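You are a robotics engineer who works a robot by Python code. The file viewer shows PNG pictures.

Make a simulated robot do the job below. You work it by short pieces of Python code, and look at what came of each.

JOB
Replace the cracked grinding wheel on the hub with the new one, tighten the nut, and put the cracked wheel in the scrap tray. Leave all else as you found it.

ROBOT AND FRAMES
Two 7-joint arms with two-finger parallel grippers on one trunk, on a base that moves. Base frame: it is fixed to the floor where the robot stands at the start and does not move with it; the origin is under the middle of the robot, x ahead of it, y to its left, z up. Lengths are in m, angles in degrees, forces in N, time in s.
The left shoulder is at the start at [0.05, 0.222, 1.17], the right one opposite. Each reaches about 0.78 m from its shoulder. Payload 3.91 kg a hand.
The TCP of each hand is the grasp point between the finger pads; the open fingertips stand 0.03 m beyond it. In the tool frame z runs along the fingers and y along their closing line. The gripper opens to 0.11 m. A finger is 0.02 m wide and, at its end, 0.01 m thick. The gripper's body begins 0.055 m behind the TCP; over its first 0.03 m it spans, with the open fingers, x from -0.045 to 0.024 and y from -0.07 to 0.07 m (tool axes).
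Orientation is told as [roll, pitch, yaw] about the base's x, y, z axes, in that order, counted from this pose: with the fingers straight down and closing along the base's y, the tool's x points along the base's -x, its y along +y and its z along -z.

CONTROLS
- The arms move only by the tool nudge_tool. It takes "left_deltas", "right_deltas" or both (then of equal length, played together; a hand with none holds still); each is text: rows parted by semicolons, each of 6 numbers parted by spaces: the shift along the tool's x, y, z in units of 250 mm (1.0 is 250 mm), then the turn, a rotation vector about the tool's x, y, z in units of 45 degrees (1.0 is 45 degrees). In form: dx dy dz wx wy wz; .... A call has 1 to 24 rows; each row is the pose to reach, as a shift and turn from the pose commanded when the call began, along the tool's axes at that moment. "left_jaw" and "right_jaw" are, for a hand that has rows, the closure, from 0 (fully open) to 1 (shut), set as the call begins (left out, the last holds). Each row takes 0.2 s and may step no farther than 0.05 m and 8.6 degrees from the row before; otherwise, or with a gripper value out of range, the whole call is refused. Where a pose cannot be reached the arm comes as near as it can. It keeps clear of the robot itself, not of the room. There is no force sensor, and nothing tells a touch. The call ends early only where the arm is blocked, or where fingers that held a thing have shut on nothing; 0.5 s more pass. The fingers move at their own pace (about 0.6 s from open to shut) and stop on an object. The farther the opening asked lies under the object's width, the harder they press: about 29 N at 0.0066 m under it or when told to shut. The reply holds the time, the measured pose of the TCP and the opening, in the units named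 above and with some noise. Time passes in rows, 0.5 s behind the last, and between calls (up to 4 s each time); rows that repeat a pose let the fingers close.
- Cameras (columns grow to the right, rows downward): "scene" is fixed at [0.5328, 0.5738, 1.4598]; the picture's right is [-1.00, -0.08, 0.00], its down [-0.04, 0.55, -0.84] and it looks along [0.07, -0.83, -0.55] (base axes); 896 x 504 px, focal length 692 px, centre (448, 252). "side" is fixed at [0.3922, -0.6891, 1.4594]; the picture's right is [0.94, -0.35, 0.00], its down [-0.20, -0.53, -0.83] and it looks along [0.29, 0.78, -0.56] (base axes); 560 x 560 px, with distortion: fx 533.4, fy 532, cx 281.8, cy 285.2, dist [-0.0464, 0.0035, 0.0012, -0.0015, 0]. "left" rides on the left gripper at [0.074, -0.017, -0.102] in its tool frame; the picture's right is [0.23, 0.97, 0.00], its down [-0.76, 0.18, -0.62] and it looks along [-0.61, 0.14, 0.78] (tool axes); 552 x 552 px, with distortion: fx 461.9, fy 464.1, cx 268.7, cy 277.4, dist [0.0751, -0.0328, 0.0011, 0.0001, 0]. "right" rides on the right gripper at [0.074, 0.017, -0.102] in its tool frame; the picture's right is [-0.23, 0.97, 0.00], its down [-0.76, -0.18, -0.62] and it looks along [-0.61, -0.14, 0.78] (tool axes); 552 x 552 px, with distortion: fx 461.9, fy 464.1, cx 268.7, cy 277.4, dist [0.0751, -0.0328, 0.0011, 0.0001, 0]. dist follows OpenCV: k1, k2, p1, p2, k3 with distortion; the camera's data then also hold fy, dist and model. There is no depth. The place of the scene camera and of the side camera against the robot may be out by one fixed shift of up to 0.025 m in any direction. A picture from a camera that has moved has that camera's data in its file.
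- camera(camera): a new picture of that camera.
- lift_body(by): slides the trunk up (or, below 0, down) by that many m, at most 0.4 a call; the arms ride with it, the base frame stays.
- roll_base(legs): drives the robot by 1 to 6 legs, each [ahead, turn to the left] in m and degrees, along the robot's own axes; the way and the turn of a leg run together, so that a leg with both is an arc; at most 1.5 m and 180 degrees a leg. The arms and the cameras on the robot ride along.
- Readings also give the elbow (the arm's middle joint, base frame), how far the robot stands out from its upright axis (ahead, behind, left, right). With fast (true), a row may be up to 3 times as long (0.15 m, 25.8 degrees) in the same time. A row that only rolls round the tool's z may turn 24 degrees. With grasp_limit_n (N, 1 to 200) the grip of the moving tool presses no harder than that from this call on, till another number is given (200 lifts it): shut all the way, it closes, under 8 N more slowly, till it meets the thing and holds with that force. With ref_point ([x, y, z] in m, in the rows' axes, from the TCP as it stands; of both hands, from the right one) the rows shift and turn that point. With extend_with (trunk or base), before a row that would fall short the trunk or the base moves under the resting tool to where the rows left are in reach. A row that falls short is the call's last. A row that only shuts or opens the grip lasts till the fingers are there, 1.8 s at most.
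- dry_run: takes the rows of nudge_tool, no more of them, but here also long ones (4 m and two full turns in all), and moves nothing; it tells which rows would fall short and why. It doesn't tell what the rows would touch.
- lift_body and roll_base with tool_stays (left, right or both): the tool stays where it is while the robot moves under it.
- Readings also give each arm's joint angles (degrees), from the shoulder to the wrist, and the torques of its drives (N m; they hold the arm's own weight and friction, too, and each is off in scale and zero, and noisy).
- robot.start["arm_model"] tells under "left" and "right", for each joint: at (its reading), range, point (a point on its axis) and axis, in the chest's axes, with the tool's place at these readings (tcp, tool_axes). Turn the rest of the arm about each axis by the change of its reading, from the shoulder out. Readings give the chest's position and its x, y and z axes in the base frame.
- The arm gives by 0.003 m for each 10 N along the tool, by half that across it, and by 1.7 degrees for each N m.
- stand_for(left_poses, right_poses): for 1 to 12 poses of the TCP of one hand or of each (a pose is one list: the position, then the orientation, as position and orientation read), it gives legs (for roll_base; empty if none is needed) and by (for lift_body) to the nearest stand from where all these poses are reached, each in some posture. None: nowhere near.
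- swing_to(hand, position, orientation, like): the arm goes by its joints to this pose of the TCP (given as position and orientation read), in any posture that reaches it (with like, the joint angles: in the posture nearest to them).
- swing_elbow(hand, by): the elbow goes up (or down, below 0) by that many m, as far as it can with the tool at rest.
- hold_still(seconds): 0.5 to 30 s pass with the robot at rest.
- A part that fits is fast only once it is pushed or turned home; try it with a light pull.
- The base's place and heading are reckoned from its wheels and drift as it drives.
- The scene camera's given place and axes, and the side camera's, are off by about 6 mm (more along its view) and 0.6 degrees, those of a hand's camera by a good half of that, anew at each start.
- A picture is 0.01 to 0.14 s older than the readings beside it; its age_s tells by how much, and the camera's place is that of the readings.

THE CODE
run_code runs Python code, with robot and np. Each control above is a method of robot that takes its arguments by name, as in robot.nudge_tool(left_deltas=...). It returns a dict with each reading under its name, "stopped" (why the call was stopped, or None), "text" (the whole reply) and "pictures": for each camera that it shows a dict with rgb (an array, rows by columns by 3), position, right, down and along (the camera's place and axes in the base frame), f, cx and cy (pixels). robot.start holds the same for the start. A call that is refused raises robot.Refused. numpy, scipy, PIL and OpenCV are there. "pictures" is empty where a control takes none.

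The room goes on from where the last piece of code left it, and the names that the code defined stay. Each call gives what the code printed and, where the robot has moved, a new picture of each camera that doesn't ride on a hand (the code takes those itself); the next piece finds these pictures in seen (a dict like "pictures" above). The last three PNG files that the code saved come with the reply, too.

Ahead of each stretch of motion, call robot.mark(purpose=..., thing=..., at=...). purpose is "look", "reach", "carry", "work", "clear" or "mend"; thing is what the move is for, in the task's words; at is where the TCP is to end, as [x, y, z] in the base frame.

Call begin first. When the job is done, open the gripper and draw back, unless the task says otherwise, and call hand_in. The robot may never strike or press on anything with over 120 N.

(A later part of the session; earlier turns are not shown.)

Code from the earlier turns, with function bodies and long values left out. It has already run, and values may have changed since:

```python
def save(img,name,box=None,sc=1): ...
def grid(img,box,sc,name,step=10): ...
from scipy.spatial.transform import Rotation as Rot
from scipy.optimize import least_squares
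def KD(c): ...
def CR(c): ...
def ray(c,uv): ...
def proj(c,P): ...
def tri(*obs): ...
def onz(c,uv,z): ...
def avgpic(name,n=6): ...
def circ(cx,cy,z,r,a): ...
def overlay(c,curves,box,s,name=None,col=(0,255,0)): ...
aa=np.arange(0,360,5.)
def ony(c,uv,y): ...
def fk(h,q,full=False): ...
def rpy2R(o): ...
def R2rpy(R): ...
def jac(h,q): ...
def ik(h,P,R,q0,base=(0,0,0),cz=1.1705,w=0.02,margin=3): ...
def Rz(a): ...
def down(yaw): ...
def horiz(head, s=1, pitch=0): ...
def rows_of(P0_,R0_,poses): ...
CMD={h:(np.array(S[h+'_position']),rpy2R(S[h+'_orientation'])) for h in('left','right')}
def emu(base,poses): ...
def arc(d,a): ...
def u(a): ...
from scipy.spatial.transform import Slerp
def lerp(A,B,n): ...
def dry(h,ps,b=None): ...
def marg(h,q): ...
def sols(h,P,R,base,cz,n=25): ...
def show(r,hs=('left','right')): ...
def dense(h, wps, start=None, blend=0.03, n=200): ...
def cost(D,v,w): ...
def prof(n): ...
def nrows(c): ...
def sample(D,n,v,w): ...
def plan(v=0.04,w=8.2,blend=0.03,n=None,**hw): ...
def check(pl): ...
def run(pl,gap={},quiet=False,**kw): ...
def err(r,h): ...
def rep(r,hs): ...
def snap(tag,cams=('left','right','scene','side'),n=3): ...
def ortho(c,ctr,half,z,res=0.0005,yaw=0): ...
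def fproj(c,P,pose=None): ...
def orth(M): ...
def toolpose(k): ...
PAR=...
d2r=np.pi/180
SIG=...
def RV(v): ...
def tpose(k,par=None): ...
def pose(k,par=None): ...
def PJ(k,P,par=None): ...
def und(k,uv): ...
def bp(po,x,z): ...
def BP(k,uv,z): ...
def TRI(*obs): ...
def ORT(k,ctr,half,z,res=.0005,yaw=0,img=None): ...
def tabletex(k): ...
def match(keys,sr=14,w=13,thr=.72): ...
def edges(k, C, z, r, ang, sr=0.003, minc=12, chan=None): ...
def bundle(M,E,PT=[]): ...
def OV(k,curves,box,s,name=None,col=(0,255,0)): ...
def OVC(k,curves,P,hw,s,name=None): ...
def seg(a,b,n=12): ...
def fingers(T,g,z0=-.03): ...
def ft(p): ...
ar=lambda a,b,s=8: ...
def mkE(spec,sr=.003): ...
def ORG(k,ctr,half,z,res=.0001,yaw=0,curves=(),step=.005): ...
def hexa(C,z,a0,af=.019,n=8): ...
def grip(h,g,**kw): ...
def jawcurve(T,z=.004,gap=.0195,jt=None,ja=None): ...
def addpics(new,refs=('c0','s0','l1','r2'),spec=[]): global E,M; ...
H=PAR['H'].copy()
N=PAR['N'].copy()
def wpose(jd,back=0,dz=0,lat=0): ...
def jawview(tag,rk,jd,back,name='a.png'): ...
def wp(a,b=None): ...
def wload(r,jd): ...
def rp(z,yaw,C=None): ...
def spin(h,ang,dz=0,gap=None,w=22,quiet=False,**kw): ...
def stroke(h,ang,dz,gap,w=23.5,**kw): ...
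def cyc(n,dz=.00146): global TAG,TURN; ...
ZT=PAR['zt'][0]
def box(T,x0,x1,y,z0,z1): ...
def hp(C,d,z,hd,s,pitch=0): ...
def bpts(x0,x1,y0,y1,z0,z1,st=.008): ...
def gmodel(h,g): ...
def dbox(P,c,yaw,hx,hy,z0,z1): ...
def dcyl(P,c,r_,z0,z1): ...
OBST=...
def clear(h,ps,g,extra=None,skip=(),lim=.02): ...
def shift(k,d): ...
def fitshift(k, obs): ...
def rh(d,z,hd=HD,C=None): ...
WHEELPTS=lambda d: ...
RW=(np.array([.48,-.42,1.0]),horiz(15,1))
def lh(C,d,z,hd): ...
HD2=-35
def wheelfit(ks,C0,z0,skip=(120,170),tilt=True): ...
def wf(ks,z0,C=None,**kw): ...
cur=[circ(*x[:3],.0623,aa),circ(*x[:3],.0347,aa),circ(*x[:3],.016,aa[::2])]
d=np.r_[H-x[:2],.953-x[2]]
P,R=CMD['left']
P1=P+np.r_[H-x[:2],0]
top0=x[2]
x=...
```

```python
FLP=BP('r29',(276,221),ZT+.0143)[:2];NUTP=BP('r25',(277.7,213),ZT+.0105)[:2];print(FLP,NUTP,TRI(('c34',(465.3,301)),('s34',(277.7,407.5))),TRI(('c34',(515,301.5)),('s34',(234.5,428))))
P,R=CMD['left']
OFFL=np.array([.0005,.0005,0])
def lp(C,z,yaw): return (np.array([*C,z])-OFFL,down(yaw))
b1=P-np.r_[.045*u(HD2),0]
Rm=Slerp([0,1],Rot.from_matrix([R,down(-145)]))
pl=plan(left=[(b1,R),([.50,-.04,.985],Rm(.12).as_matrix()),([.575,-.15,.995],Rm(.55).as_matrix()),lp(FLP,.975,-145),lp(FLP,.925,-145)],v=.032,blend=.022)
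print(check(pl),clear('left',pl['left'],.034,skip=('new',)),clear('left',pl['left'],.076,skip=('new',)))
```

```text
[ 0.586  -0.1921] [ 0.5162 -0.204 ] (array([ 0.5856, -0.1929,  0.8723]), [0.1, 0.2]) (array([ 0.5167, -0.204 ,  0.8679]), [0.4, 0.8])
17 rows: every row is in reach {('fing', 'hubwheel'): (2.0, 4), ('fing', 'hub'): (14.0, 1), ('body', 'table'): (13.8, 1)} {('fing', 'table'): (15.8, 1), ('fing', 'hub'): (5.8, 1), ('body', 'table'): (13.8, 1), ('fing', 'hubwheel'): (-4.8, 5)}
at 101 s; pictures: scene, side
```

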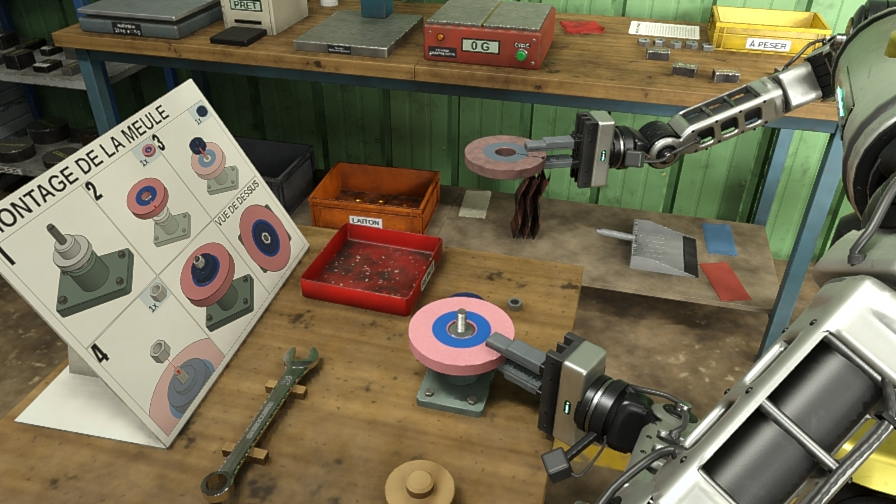

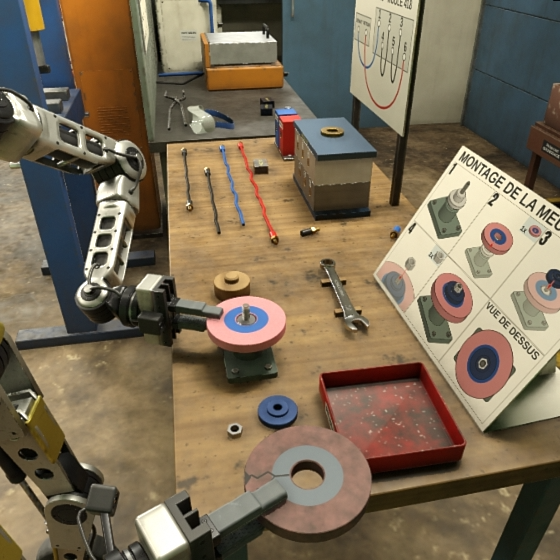

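```python
pl=plan(left=[(b1,R),([.478,-.03,.985],Rm(.08).as_matrix()),([.545,-.16,1.0],Rm(.55).as_matrix()),lp(FLP,.975,-145),lp(FLP,.93,-145)],v=.032,blend=.02)
cl=clear('left',pl['left'],.034,skip=('new',));ck=check(pl);print(ck,cl)
assert 'every' in ck and min(v[0] for v in cl.values())>5.5
robot.mark(purpose='clear',thing='new grinding wheel',at=list(b1))
r=grip('left',.034,quiet=True)
robot.mark(purpose='reach',thing='flange',at=[*FLP,.891])
r=run(pl);snap(41,('left','side','scene'))
T=tpose('l41');print(T[0]-CMD['left'][0])
OV('l41',[circ(*FLP,ZT+.0101,.0285,aa),circ(*FLP,ZT+.0143,.0068,aa[::3])],(100,0,450,330),2.5,'a.png');
```

```text
17 rows: every row is in reach {('fing', 'hubwheel'): (6.1, 2), ('fing', 'hub'): (14.1, 1), ('body', 'table'): (13.8, 1)}
left t 106.0 [0.5878, -0.1918, 0.9301] [0.1, 0.1, -144.9] gap 0.0338 err mm [2.3 0.8 0.1] deg [-0.02 -0.14  0.1 ] cz 1.2308 
   q [73.5, 4.6, -86.5, 67.4, 73.8, -85.6, -63.6] tq [16.02, -2.0, 5.58, 1.05, 0.05, -0.04, 0.0] el [0.5251, 0.089, 1.1491]
[0.0016 0.0001 0.0007]
at 106 s; pictures: scene, side, a.png
```

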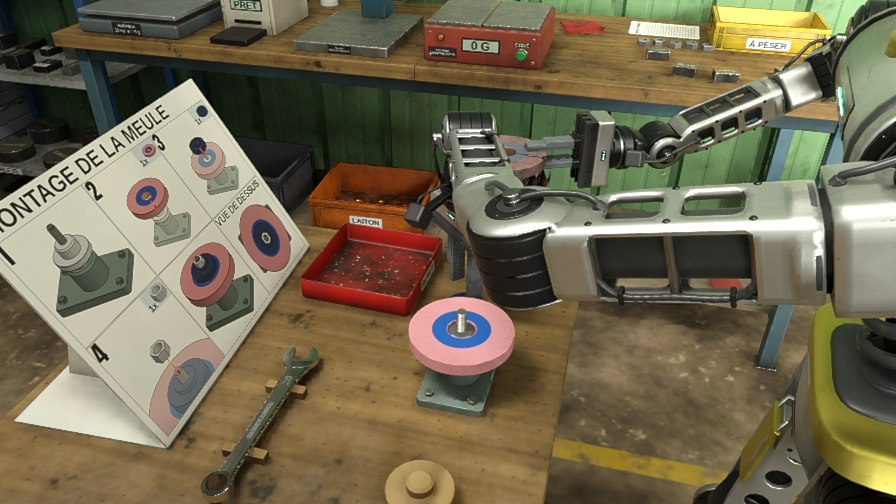

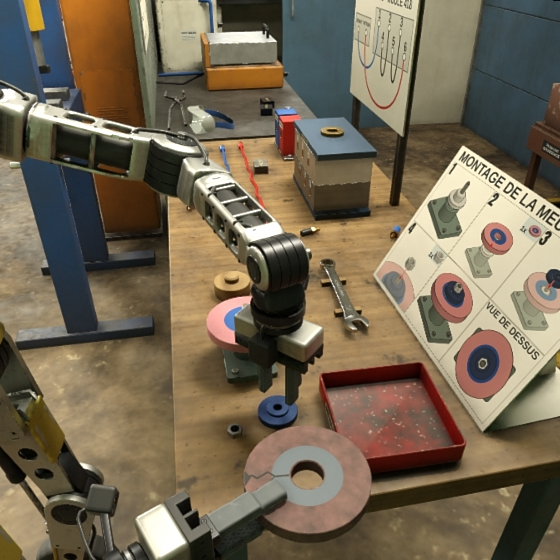

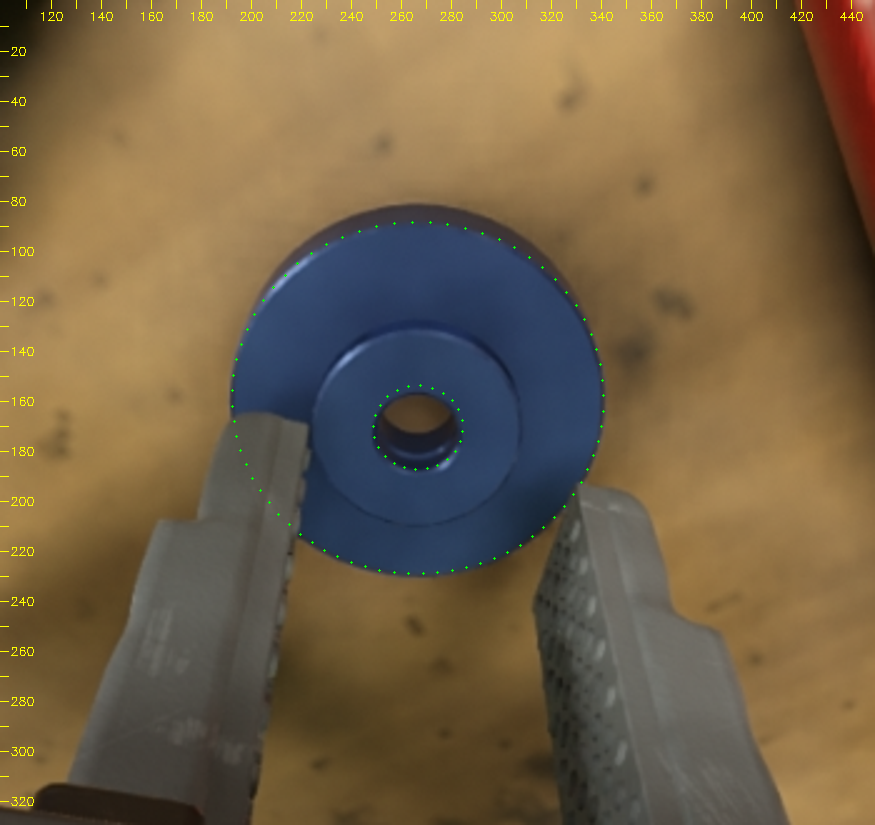

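```python
OFFL=np.array([.0016,.0003,.0003])
r=run({'left':[lp(FLP,z,-145) for z in(.927,.92,.909,.899,.893,.8907)]},gap={'left':.074})
r=grip('left',0);snap(42,('left',))
assert .054<r['left_finger_gap']<.058
T=tpose('l42');FT_=T[1].T@([*FLP,ZT]-T[0]);print('flange bottom in tool',FT_)
P,R=CMD['left'];FY=-100
pl=plan(left=[(P+[0,0,.085],R),lp(FLP*.6+H*.4,1.012,-128),lp(H,1.012,FY),lp(H,1.002,FY)],v=.028,blend=.02)
FLPTS=np.vstack([circ(0,0,z,r_,aa[::2]) for z in(.0326,.0225) for r_ in(.0285,.02,.013,.007)])
cl=clear('left',pl['left'],.056,FLPTS,skip=('new','flange'));ck=check(pl);print(ck,cl)
assert 'every' in ck and min(v[0] for v in cl.values())>5
robot.mark(purpose='carry',thing='flange',at=[*H,.968])
r=run(pl);snap(43,('left','side','scene'))
T=tpose('l43');print(T[0]-CMD['left'][0])
save(np.hstack([OV('l42',[circ(*FLP,ZT+.0101,.0285,aa)],(110,0,430,330),2.5),OV('l43',[circ(*H,.9357,.0347,aa),circ(*H,.9357,.0625,aa)],(110,0,430,330),2.5)]),'a.png')
```

```text
left t 107.5 [0.5849, -0.1898, 0.8903] [0.0, 0.1, -144.9] gap 0.0738 err mm [ 0.5  2.6 -0.1] deg [ 0.06 -0.08  0.1 ] cz 1.2307 
   q [70.5, 3.7, -89.5, 64.2, 72.6, -81.0, -64.7] tq [15.25, -2.15, 5.18, 1.21, -0.04, 0.1, 0.05] el [0.5195, 0.0841, 1.1308]
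left t 108.5 [0.5854, -0.19, 0.8903] [0.0, 0.1, -144.9] gap 0.0575 err mm [ 1.   2.4 -0.1] deg [ 0.06 -0.08  0.1 ] cz 1.2307 
   q [70.5, 3.6, -89.5, 64.1, 72.6, -81.0, -64.9] tq [16.77, -2.52, 5.64, 1.37, -0.02, 0.0, 0.07] el [0.5195, 0.0841, 1.1308]
flange bottom in tool [0.0003 0.0019 0.0323]
11 rows: every row is in reach {('fing', 'table'): (6.6, 1), ('load', 'table'): (4.0, 1), ('load', 'hub'): (5.6, 11)}
Traceback (most recent call last):
  File "code57", line 11, in <module>
    assert 'every' in ck and min(v[0] for v in cl.values())>5
           ^^^^^^^^^^^^^^^^^^^^^^^^^^^^^^^^^^^^^^^^^^^^^^^^^^
AssertionError
at 109 s; pictures: scene, side
```

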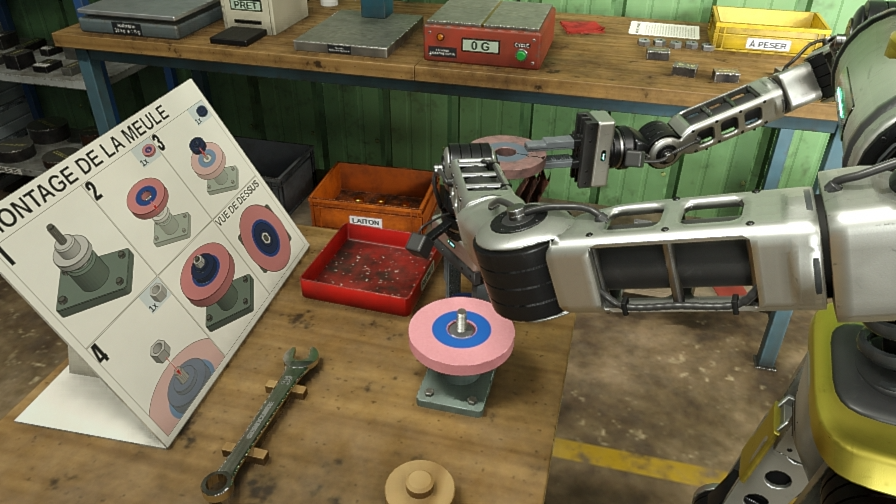

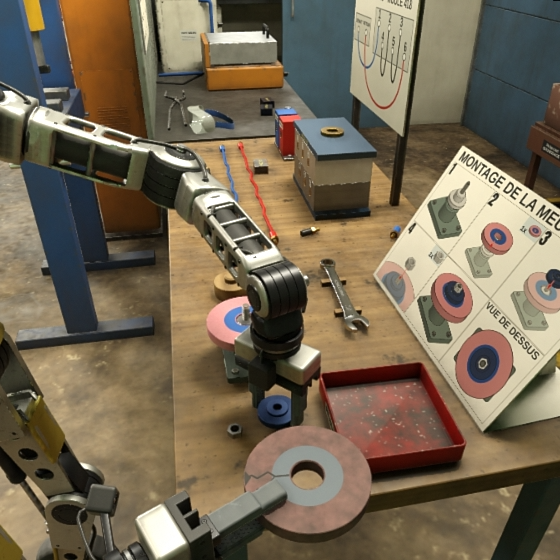

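```python
robot.mark(purpose='carry',thing='flange',at=[*H,.968])
r=run(pl);snap(43,('left','side','scene'))
T=tpose('l43');print(T[0]-CMD['left'][0])
save(np.hstack([OV('l42',[circ(*FLP,ZT+.0101,.0285,aa)],(110,0,430,330),2.5),OV('l43',[circ(*H,.9357,.0347,aa),circ(*H,.9357,.0625,aa)],(110,0,430,330),2.5)]),'a.png')
xw=wf(('c42','s40'),.9357);xw=wf(('c42',),.9357,tilt=False,skip=(0,0))
```

```text
left t 111.1 [0.5838, -0.0532, 1.0012] [-0.1, -0.1, -99.9] gap 0.0575 err mm [ 1.9  2.1 -0.5] deg [-0.08  0.12  0.1 ] cz 1.2303 
   q [75.7, 32.5, -79.4, 100.5, 78.6, -94.9, -15.3] tq [14.67, 0.04, 6.74, 1.22, -0.03, 0.11, 0.02] el [0.5369, 0.2299, 1.1701]
[ 0.0011  0.0015 -0.0002]
Traceback (most recent call last):
  File "code58", line 6, in <module>
    xw=wf(('c42','s40'),.9357);xw=wf(('c42',),.9357,tilt=False,skip=(0,0))
  File "code52", line 15, in wf
    x,e=wheelfit(ks,C,z0,**kw);print(ks,'off mm',((x[:2]-C)*1000).round(2),'top',x[2].round(4),'lean deg',np.degrees(x[3:]).round(2),'res',round(e*1000,2));return x
        ~~~~~~~~^^^^^^^^^^^^^^
  File "code52", line 5, in wheelfit
    D=[(pose(k),edges(k,x[:2],x[2],r_,ang,sr,minc=8),r_) for k in ks for r_ in(PAR['rw'][0],PAR['rl'][0])]
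        ~~~~^^^
  File "code15", line 30, in pose
    par=par or PAR;c=PICS[k];d=par[k[0]]
                     ~~~~^^^
KeyError: 'c42'
at 111 s; pictures: scene, side, a.png
```

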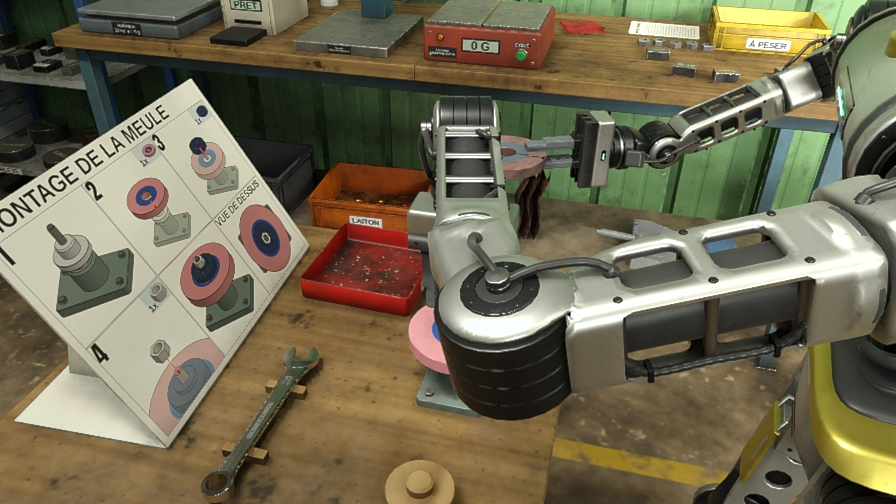

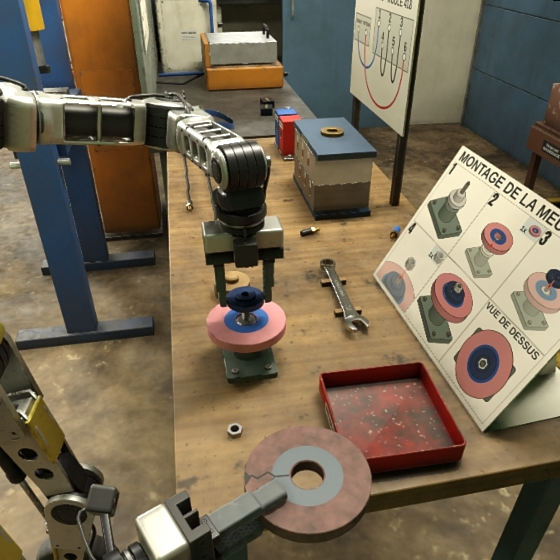

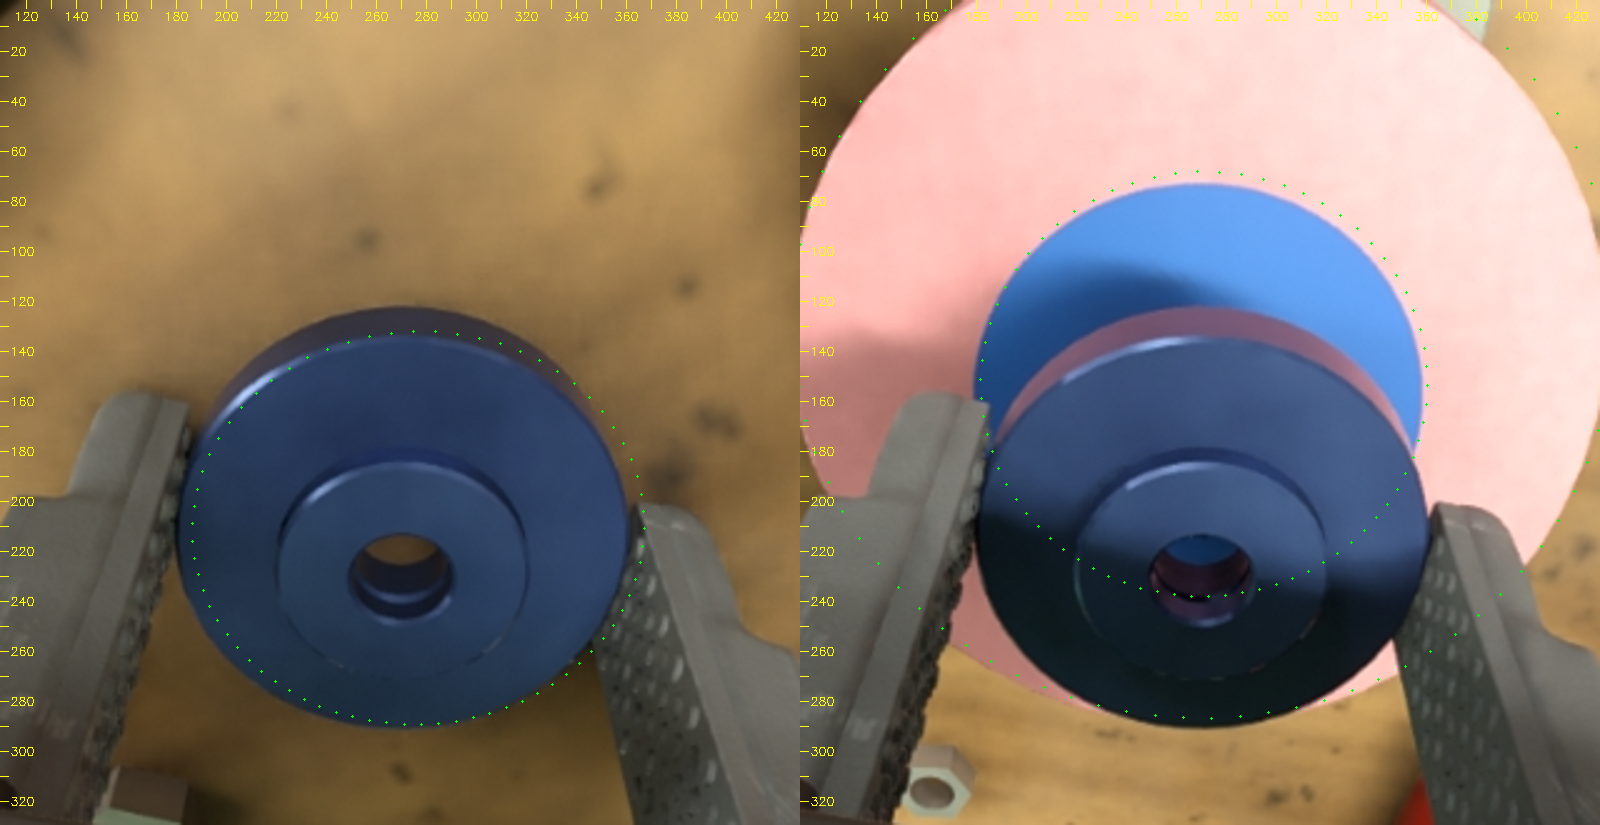

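```python
xw=wf(('c41',),.9357,tilt=False,skip=(0,0))
def cfit(k,C,z,r_,ang,sr=.003,fixr=False,minc=6):
    x=np.array([*C,r_])
    for s_ in(sr,sr/2):
        p=bp(pose(k),edges(k,x[:2],z,x[2],ang,s_,minc=minc),z)[:,:2]
        s=least_squares(lambda x:np.r_[np.linalg.norm(p-x[:2],axis=1)-x[2],(x[2]-r_)*(30 if fixr else 0)],x,loss='cauchy',f_scale=.0002,x_scale=.001);x=s.x
    return x,len(p),round(np.median(abs(s.fun))*1000,2)
print(cfit('c41',H,.9357,.0347,ar(0,360,4)),cfit('c0',H,.9357,.0623,ar(0,360,4)),cfit('c41',H,.9357,.0623,ar(0,360,4)))
print(cfit('s43',H,.9357,.0623,ar(140,380,4)),cfit('s0',H,.9357,.0623,ar(140,380,4)))
WC=H+[-.0003,-.0005]
def locate(k,spec=(),refs=('c0','s0','l1','r2','r5'),verbose=True):
    # refine one hand picture's pose from table grain and known circles
    for it,sr in enumerate((5,3)):
        M_=[m for a in refs for m in match([a,k],sr=sr,thr=.7)]
        W=[(bp(pose(a),xa,ZT),xb) for a,_,xa,xb in M_]
        E_=[(edges(k,C,z,r_,ang,sr*.0007,minc=6),C,z,r_) for C,z,r_,ang in spec]
        def f(n):
            p=dict(PAR);p['n'+k]=n;po=pose(k,p)
            o=[((bp(po,xb,ZT)-w)[:,:2]/.0005).ravel() for w,xb in W]+[(np.linalg.norm(bp(po,e,z)[:,:2]-C,axis=1)-r_)/.0003 for e,C,z,r_ in E_ if len(e)]
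            o=np.concatenate(o) if o else np.zeros(1);o=np.sign(o)*np.sqrt(2*np.log1p(o**2/2))
            return np.r_[o,n[:3]/.0015,n[3:]/(.07*d2r)]
        s=least_squares(f,PAR.get('n'+k,np.zeros(6)),x_scale=.001);PAR['n'+k]=s.x;SIG['n'+k]=np.r_[[.0006]*3,[.05*d2r]*3]
    if verbose: print(k,'shift',(s.x[:3]*1000).round(2),np.degrees(s.x[3:]).round(2),'grain',sum(len(w) for w,_ in W),'edge',[len(e[0]) for e in E_],'res',np.median(abs(s.fun)).round(2))
    return tpose(k)
T=locate('l43',[(WC,.9357,.0347,ar(-10,170,4)),(WC,.9357,.0624,np.r_[ar(-30,45,4),ar(115,180,4)])])
zb=T[0][2]-.0323;print(T[0],R2rpy(T[1]),zb)
cb=cfit('l43',T[0][:2],zb,.0285,ar(20,140,3),.002);ct=cfit('l43',T[0][:2],zb+.0098,.0285,ar(200,325,3),.002);print(cb,ct)
print('bottom',(cb[0][:2]-H)*1000,'top',(ct[0][:2]-H)*1000)
Cf=(cb[0][:2]+ct[0][:2])/2
cur=[circ(*Cf,zb,.0285,aa),circ(*Cf,zb+.0098,.0285,aa),circ(*Cf,zb+.0143,.015,aa),circ(*Cf,zb+.0143,.0068,aa[::3]),circ(*Cf,zb,.0065,aa[::3])]
save(np.hstack([OV('l43',cur+[circ(*WC,.9357,.0347,aa)],(170,60,370,300),4)[:900],OVC('s43',cur+[circ(*H,.9633,.005,aa[::4]),circ(*H,.934,.006,aa[::4])],[*H,.962],30,15)]),'a.png')
```

```text
('c41',) off mm [-0.28 -0.55] top 0.936 lean deg [0. 0.] res 0.14
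(array([ 0.5833, -0.0561,  0.0346]), 90, np.float64(0.05)) (array([ 0.5836, -0.0549,  0.0623]), 90, np.float64(0.15)) (array([ 0.5832, -0.0555,  0.0625]), 90, np.float64(0.12))
(array([ 0.5831, -0.0554,  0.0623]), 58, np.float64(0.09)) (array([ 0.5836, -0.0555,  0.0621]), 51, np.float64(0.07))
l43 shift [ 0.54  0.83 -0.41] [ 0.02  0.03 -0.  ] grain 41 edge [45, 32] res 0.22
[ 0.5836 -0.0529  1.0011] [ -0.0798  -0.0044 -99.9696] 0.9687574946166377
(array([ 0.5835, -0.0544,  0.029 ]), 40, np.float64(0.03)) (array([ 0.5834, -0.054 ,  0.0286]), 42, np.float64(0.02))
bottom [-0.0839  0.5192] top [-0.1193  0.9831]
at 111 s; pictures: a.png
```

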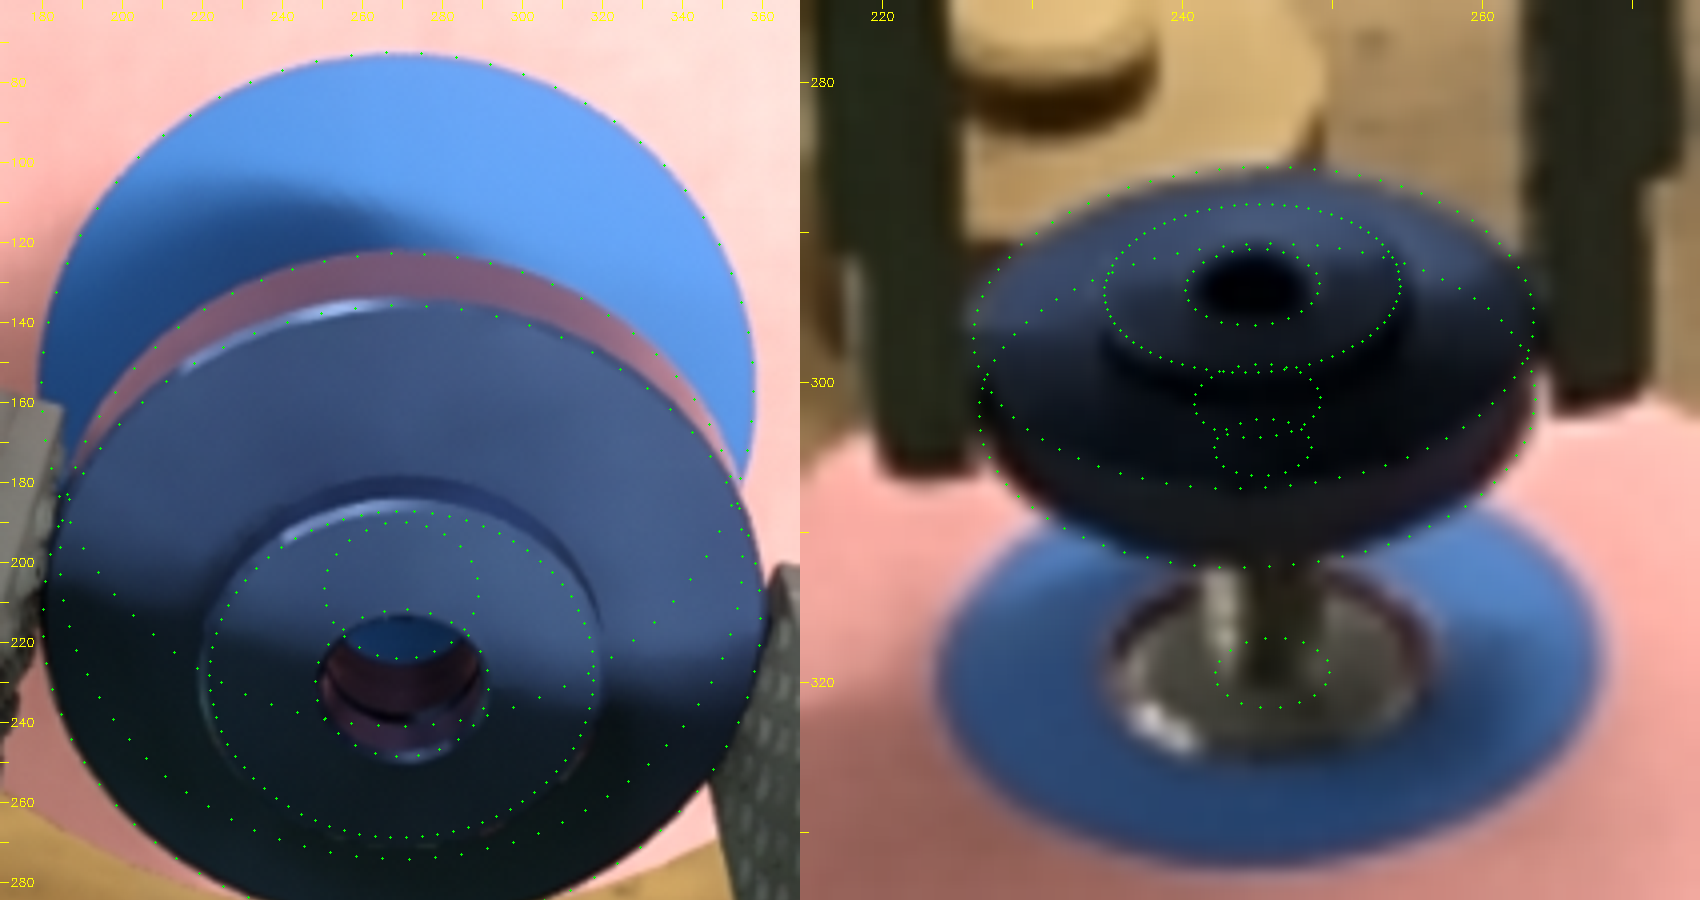

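```python
P,R=CMD['left'];P1=P+[.0001,-.0008,0];z43=T[0][2]
r=run({'left':[(P1-[0,0,z],R) for z in(.0015,.004,.006,.008,.011)]});snap(44,('left','side'))
WSPEC=[(WC,.9357,.0347,ar(0,160,4)),(WC,.9357,.0624,np.r_[ar(-30,45,4),ar(115,180,4)])]
T=locate('l44',WSPEC);print(T[0],z43-T[0][2])
save(np.hstack([OV('l43',[],(170,60,370,300),3),OV('l44',[],(170,60,370,300),3),OVC('s44',[],[*H,.962],30,12)]),'a.png')
```

```text
left t 112.5 [0.5834, -0.0546, 0.9909] [0.0, -0.1, -100.0] gap 0.0575 err mm [1.4 1.5 0.2] deg [-0.1   0.02 -0.  ] cz 1.2303 
   q [74.7, 32.2, -80.0, 100.1, 77.5, -93.9, -15.5] tq [14.4, 0.07, 6.73, 1.33, -0.02, 0.03, 0.12] el [0.5369, 0.229, 1.1641]
l44 shift [ 0.45  0.96 -0.67] [0.05 0.07 0.01] grain 28 edge [40, 33] res 0.26
[ 0.5832 -0.0544  0.9911] 0.009993084008484865
at 113 s; pictures: scene, side, a.png
```

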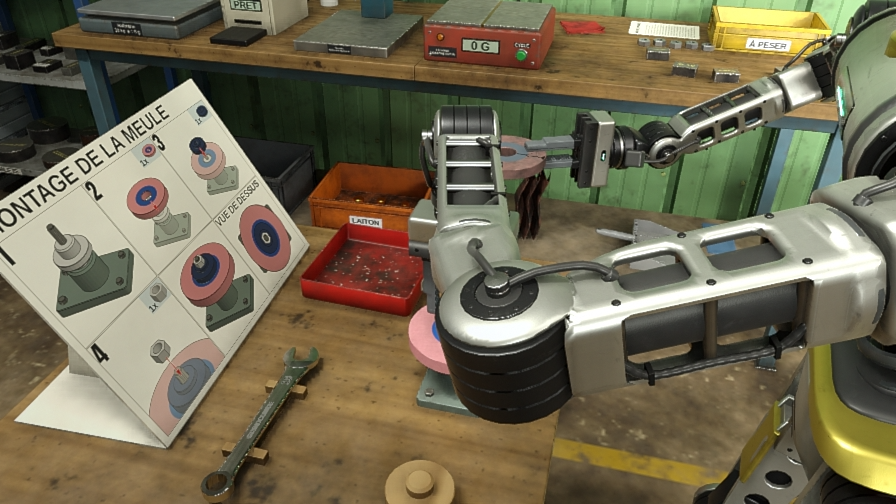

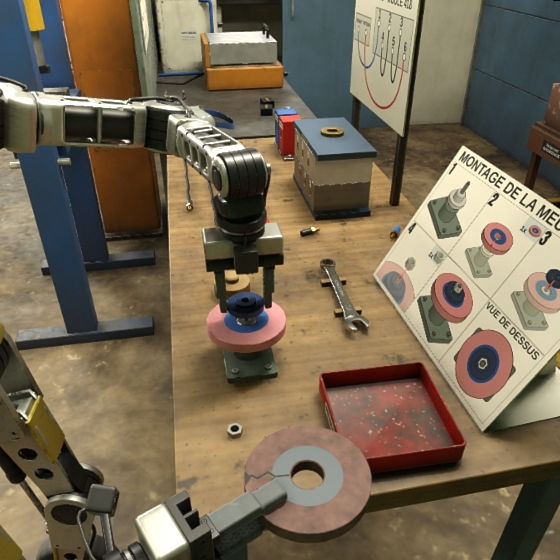

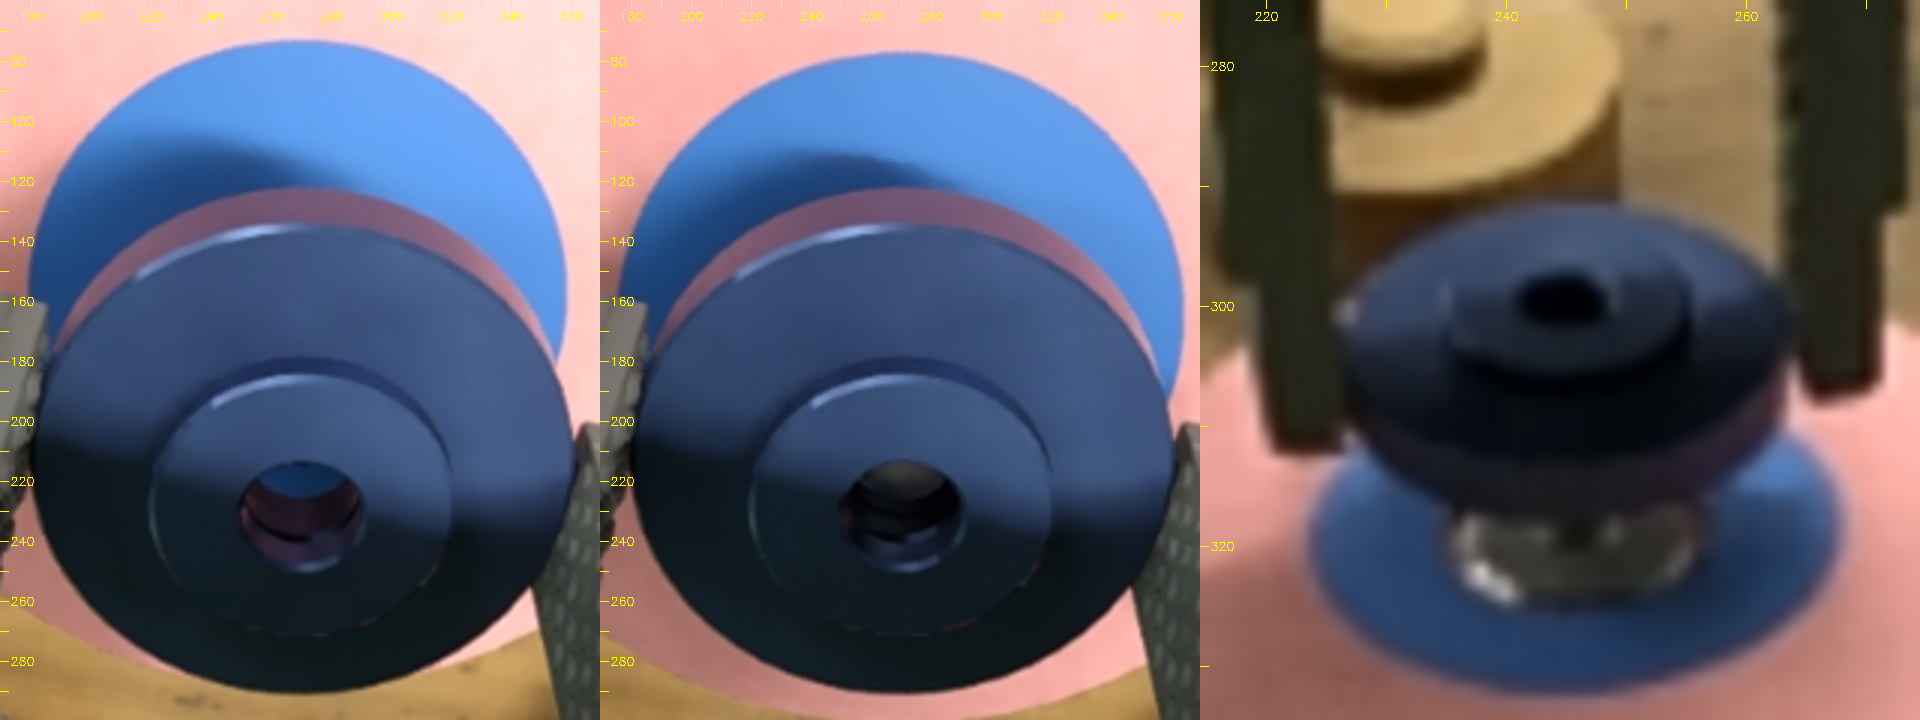

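```python
P,R=CMD['left'];P1=P+[.0003,.0005,0]
r=run({'left':[(P1-[0,0,z],R) for z in(.003,.008,.014,.019,.0225,.0243)]});snap(45,('left','side'))
T=locate('l45',WSPEC);print(T[0],T[0]-CMD['left'][0])
save(np.hstack([OV('l45',[circ(*H,.9633,.005,aa[::4])],(170,60,370,300),3),OVC('s45',[circ(*H,.9458,.0285,aa),circ(*H,.9357,.0285,aa)],[*H,.95],30,12)]),'a.png')
```

```text
left t 113.9 [0.5829, -0.0557, 0.9681] [0.0, -0.2, -99.9] gap 0.0575 err mm [ 0.6 -0.1  1.7] deg [-0.2   0.03  0.1 ] cz 1.232 
   q [73.2, 32.4, -82.3, 99.4, 75.7, -90.7, -15.8] tq [12.48, -0.19, 5.45, 1.01, 0.32, -0.4, 0.02] el [0.5327, 0.2294, 1.1605]
l45 shift [0.29 2.24 0.07] [0.04 0.04 0.  ] grain 12 edge [39, 32] res 0.29
[ 0.5832 -0.0534  0.9687] [0.0009 0.0022 0.0023]
at 114 s; pictures: scene, side, a.png
```

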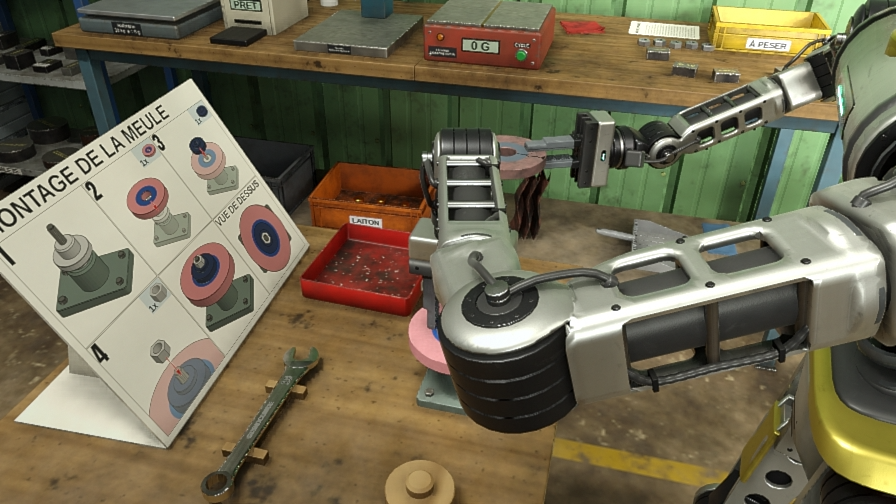

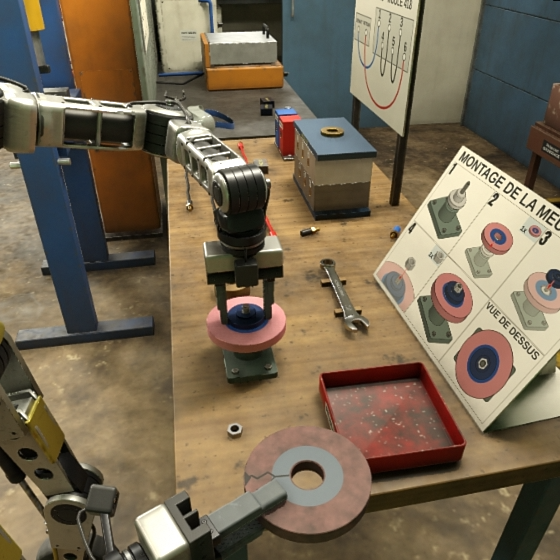

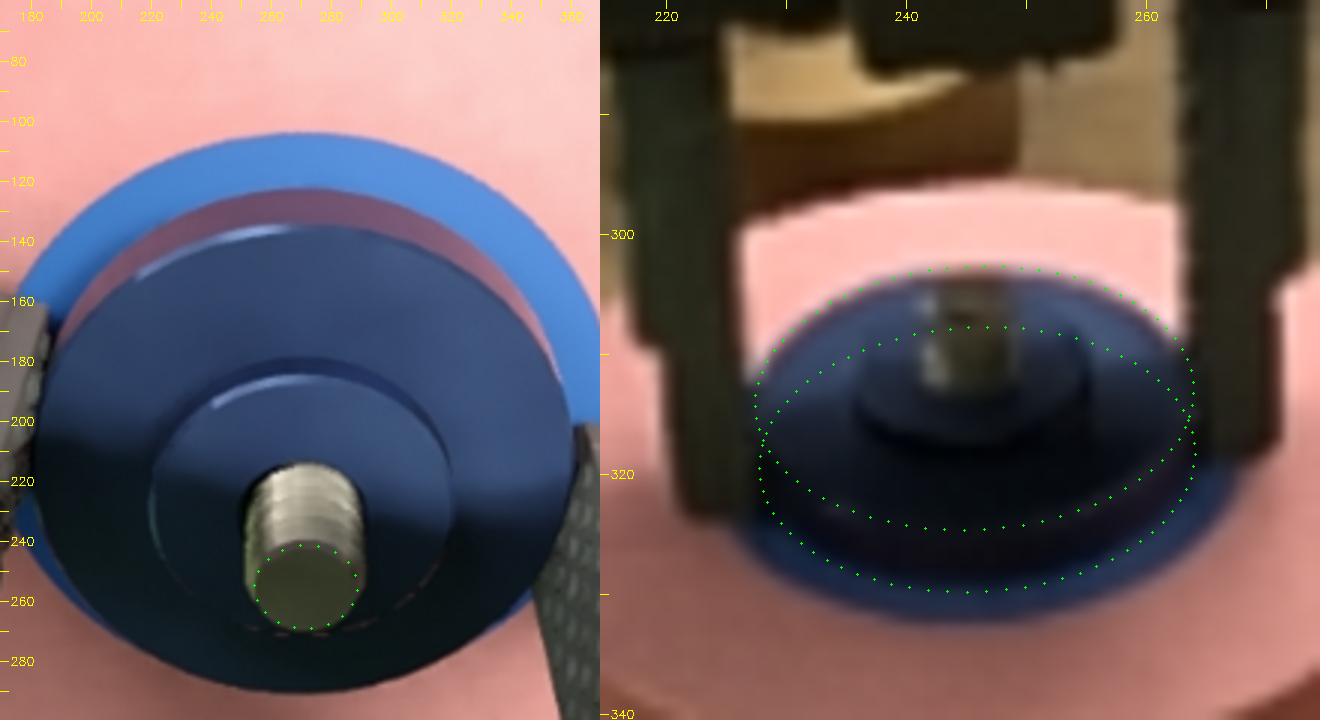

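```python
P,R=CMD['left'];OFFL=np.array([.0008,.0015,0])
pl=plan(left=[(P+[0,0,.045],R),lp(NUTP*.8+H*.2,1.005,-25),lp(NUTP,.96,0),lp(NUTP,.917,0)],v=.032,blend=.02)
OBST['held']=lambda P:dcyl(P,RW[0][:2]+.066*u(15),.0625,.99,1.01)
cl=clear('left',pl['left'],.072,skip=('new','flange'));ck=check(pl);print(ck,cl)
assert 'every' in ck and min(v[0] for v in cl.values())>3
robot.mark(purpose='clear',thing='flange',at=list(P+[0,0,.045]))
r=grip('left',.072,quiet=True);snap(46,('left',))
robot.mark(purpose='reach',thing='nut',at=[*NUTP,.89])
r=run(pl);snap(47,('left','side','scene'))
T=locate('l47');print(T[0]-CMD['left'][0],R2rpy(T[1]))
save(np.hstack([OV('l47',[hexa(NUTP,ZT+.0105,0)],(170,60,370,300),3),OV('l46',[],(170,60,370,300),3)]),'a.png')
```

```text
17 rows: every row is in reach {('fing', 'hubwheel'): (5.8, 1)}
left t 118.4 [0.5138, -0.2073, 0.916] [0.2, -0.1, 0.0] gap 0.0728 err mm [-1.6 -1.8 -1. ] deg [ 0.2 -0.1  0. ] cz 1.2307 
   q [65.7, 2.5, -82.5, 78.4, 64.9, -91.1, 92.4] tq [13.85, -1.99, 5.5, 2.36, -0.03, 0.05, 0.11] el [0.5087, 0.0794, 1.1092]
l47 shift [-0.95  0.9  -0.05] [ 0.01 -0.    0.  ] grain 17 edge [] res 0.22
[-0.0024 -0.0003 -0.0007] [ 0.1648 -0.0243 -0.0212]
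at 118 s; pictures: scene, side, a.png
```

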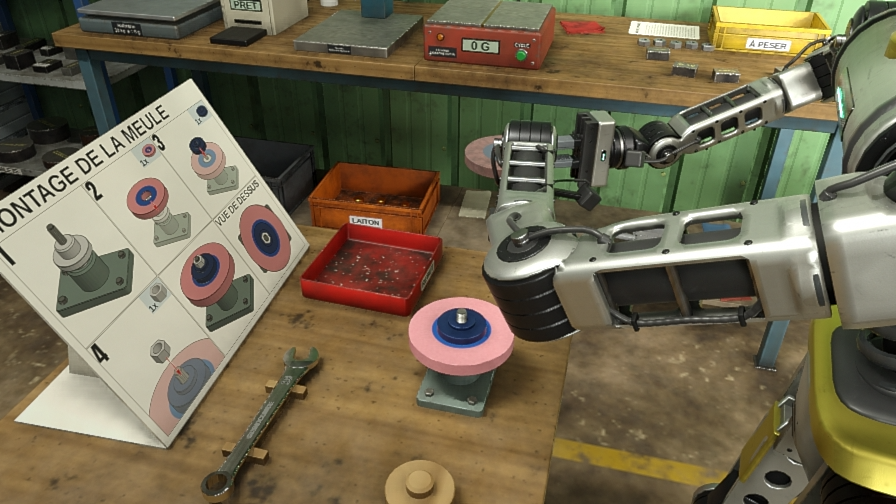

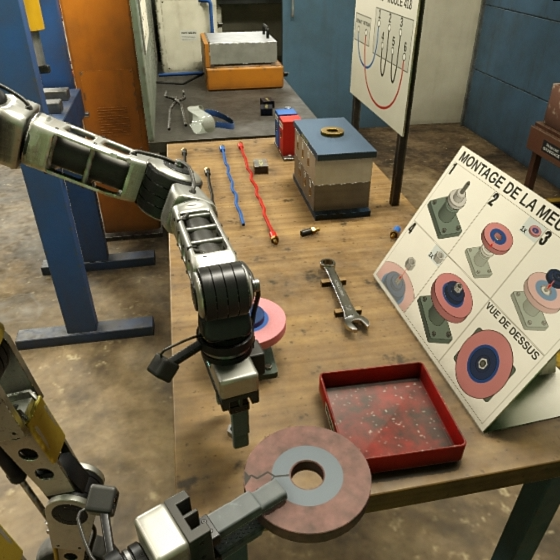

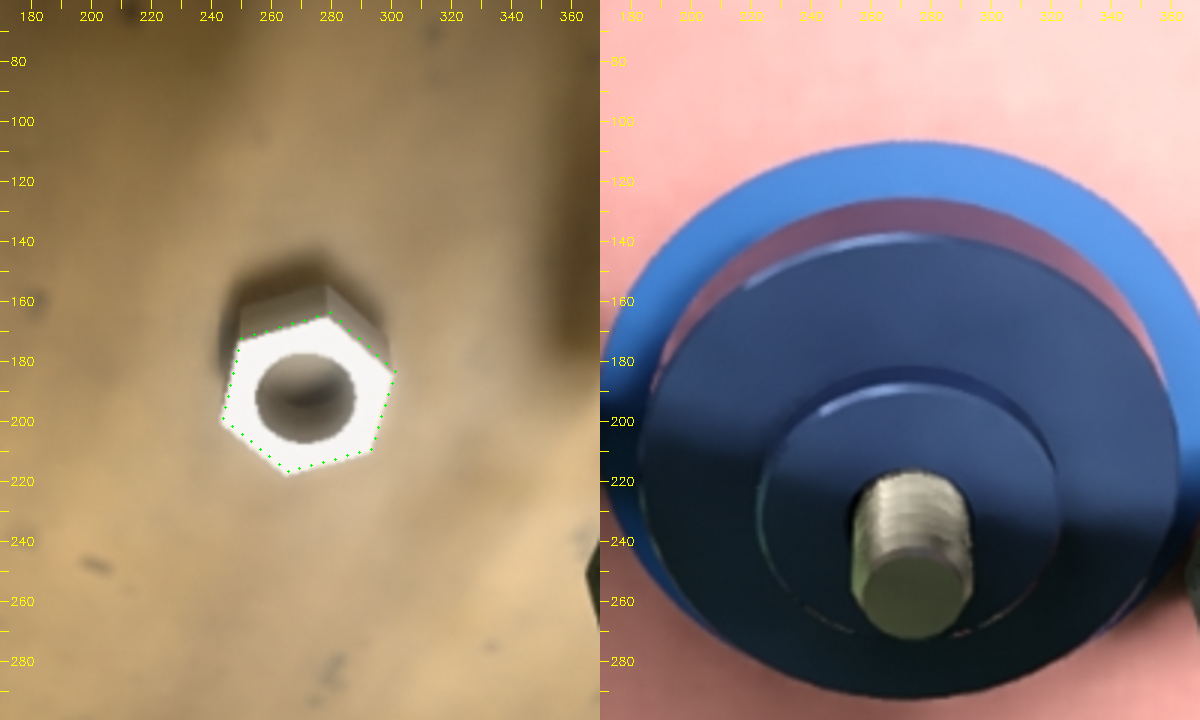

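```python
cn=cfit('l47',NUTP,ZT+.0105,.0063,ar(0,360,10),.002);print(cn);NUTP=cn[0][:2]
OFFL=np.array([-.002,0,-.0006])
r=run({'left':[lp(NUTP,z,0) for z in(.913,.905,.897,.8925,.8905)]},gap={'left':.032});snap(48,('left',))
def nut_in_tool(k,dz=.0219,C=None):
    T=tpose(k);c=cfit(k,(T[0]+T[1]@[0,0,dz])[:2] if C is None else C,T[0][2]-dz,.0063,ar(0,360,10),.0028)
    return T[1].T@([*c[0][:2],T[0][2]-dz]-T[0]),c[0][2],c[1:]
T=locate('l48');print(T[0]-CMD['left'][0],nut_in_tool('l48',T[0][2]-ZT-.0105))
OV('l48',[fingers(T,.032),[T[0]+T[1]@[0,0,.022]]],(170,100,370,300),4,'a.png');
```

```text
(array([ 0.5168, -0.2042,  0.0061]), 36, np.float64(0.03))
left t 119.8 [0.5185, -0.2036, 0.8905] [0.2, -0.1, 0.0] gap 0.0324 err mm [-0.3  0.6 -0.6] deg [ 0.2 -0.1  0. ] cz 1.2307 
   q [63.5, 2.5, -83.6, 75.7, 63.1, -88.3, 90.4] tq [13.77, -2.66, 5.51, 1.98, 0.04, 0.1, 0.01] el [0.5032, 0.084, 1.1007]
l48 shift [-0.31  1.21  0.28] [-0.03 -0.01  0.04] grain 27 edge [] res 0.23
[-0.0008  0.0013  0.0001] (array([ 0.0015, -0.0013,  0.0226]), np.float64(0.0061326823973218425), (36, np.float64(0.04)))
at 120 s; pictures: scene, side, a.png
```

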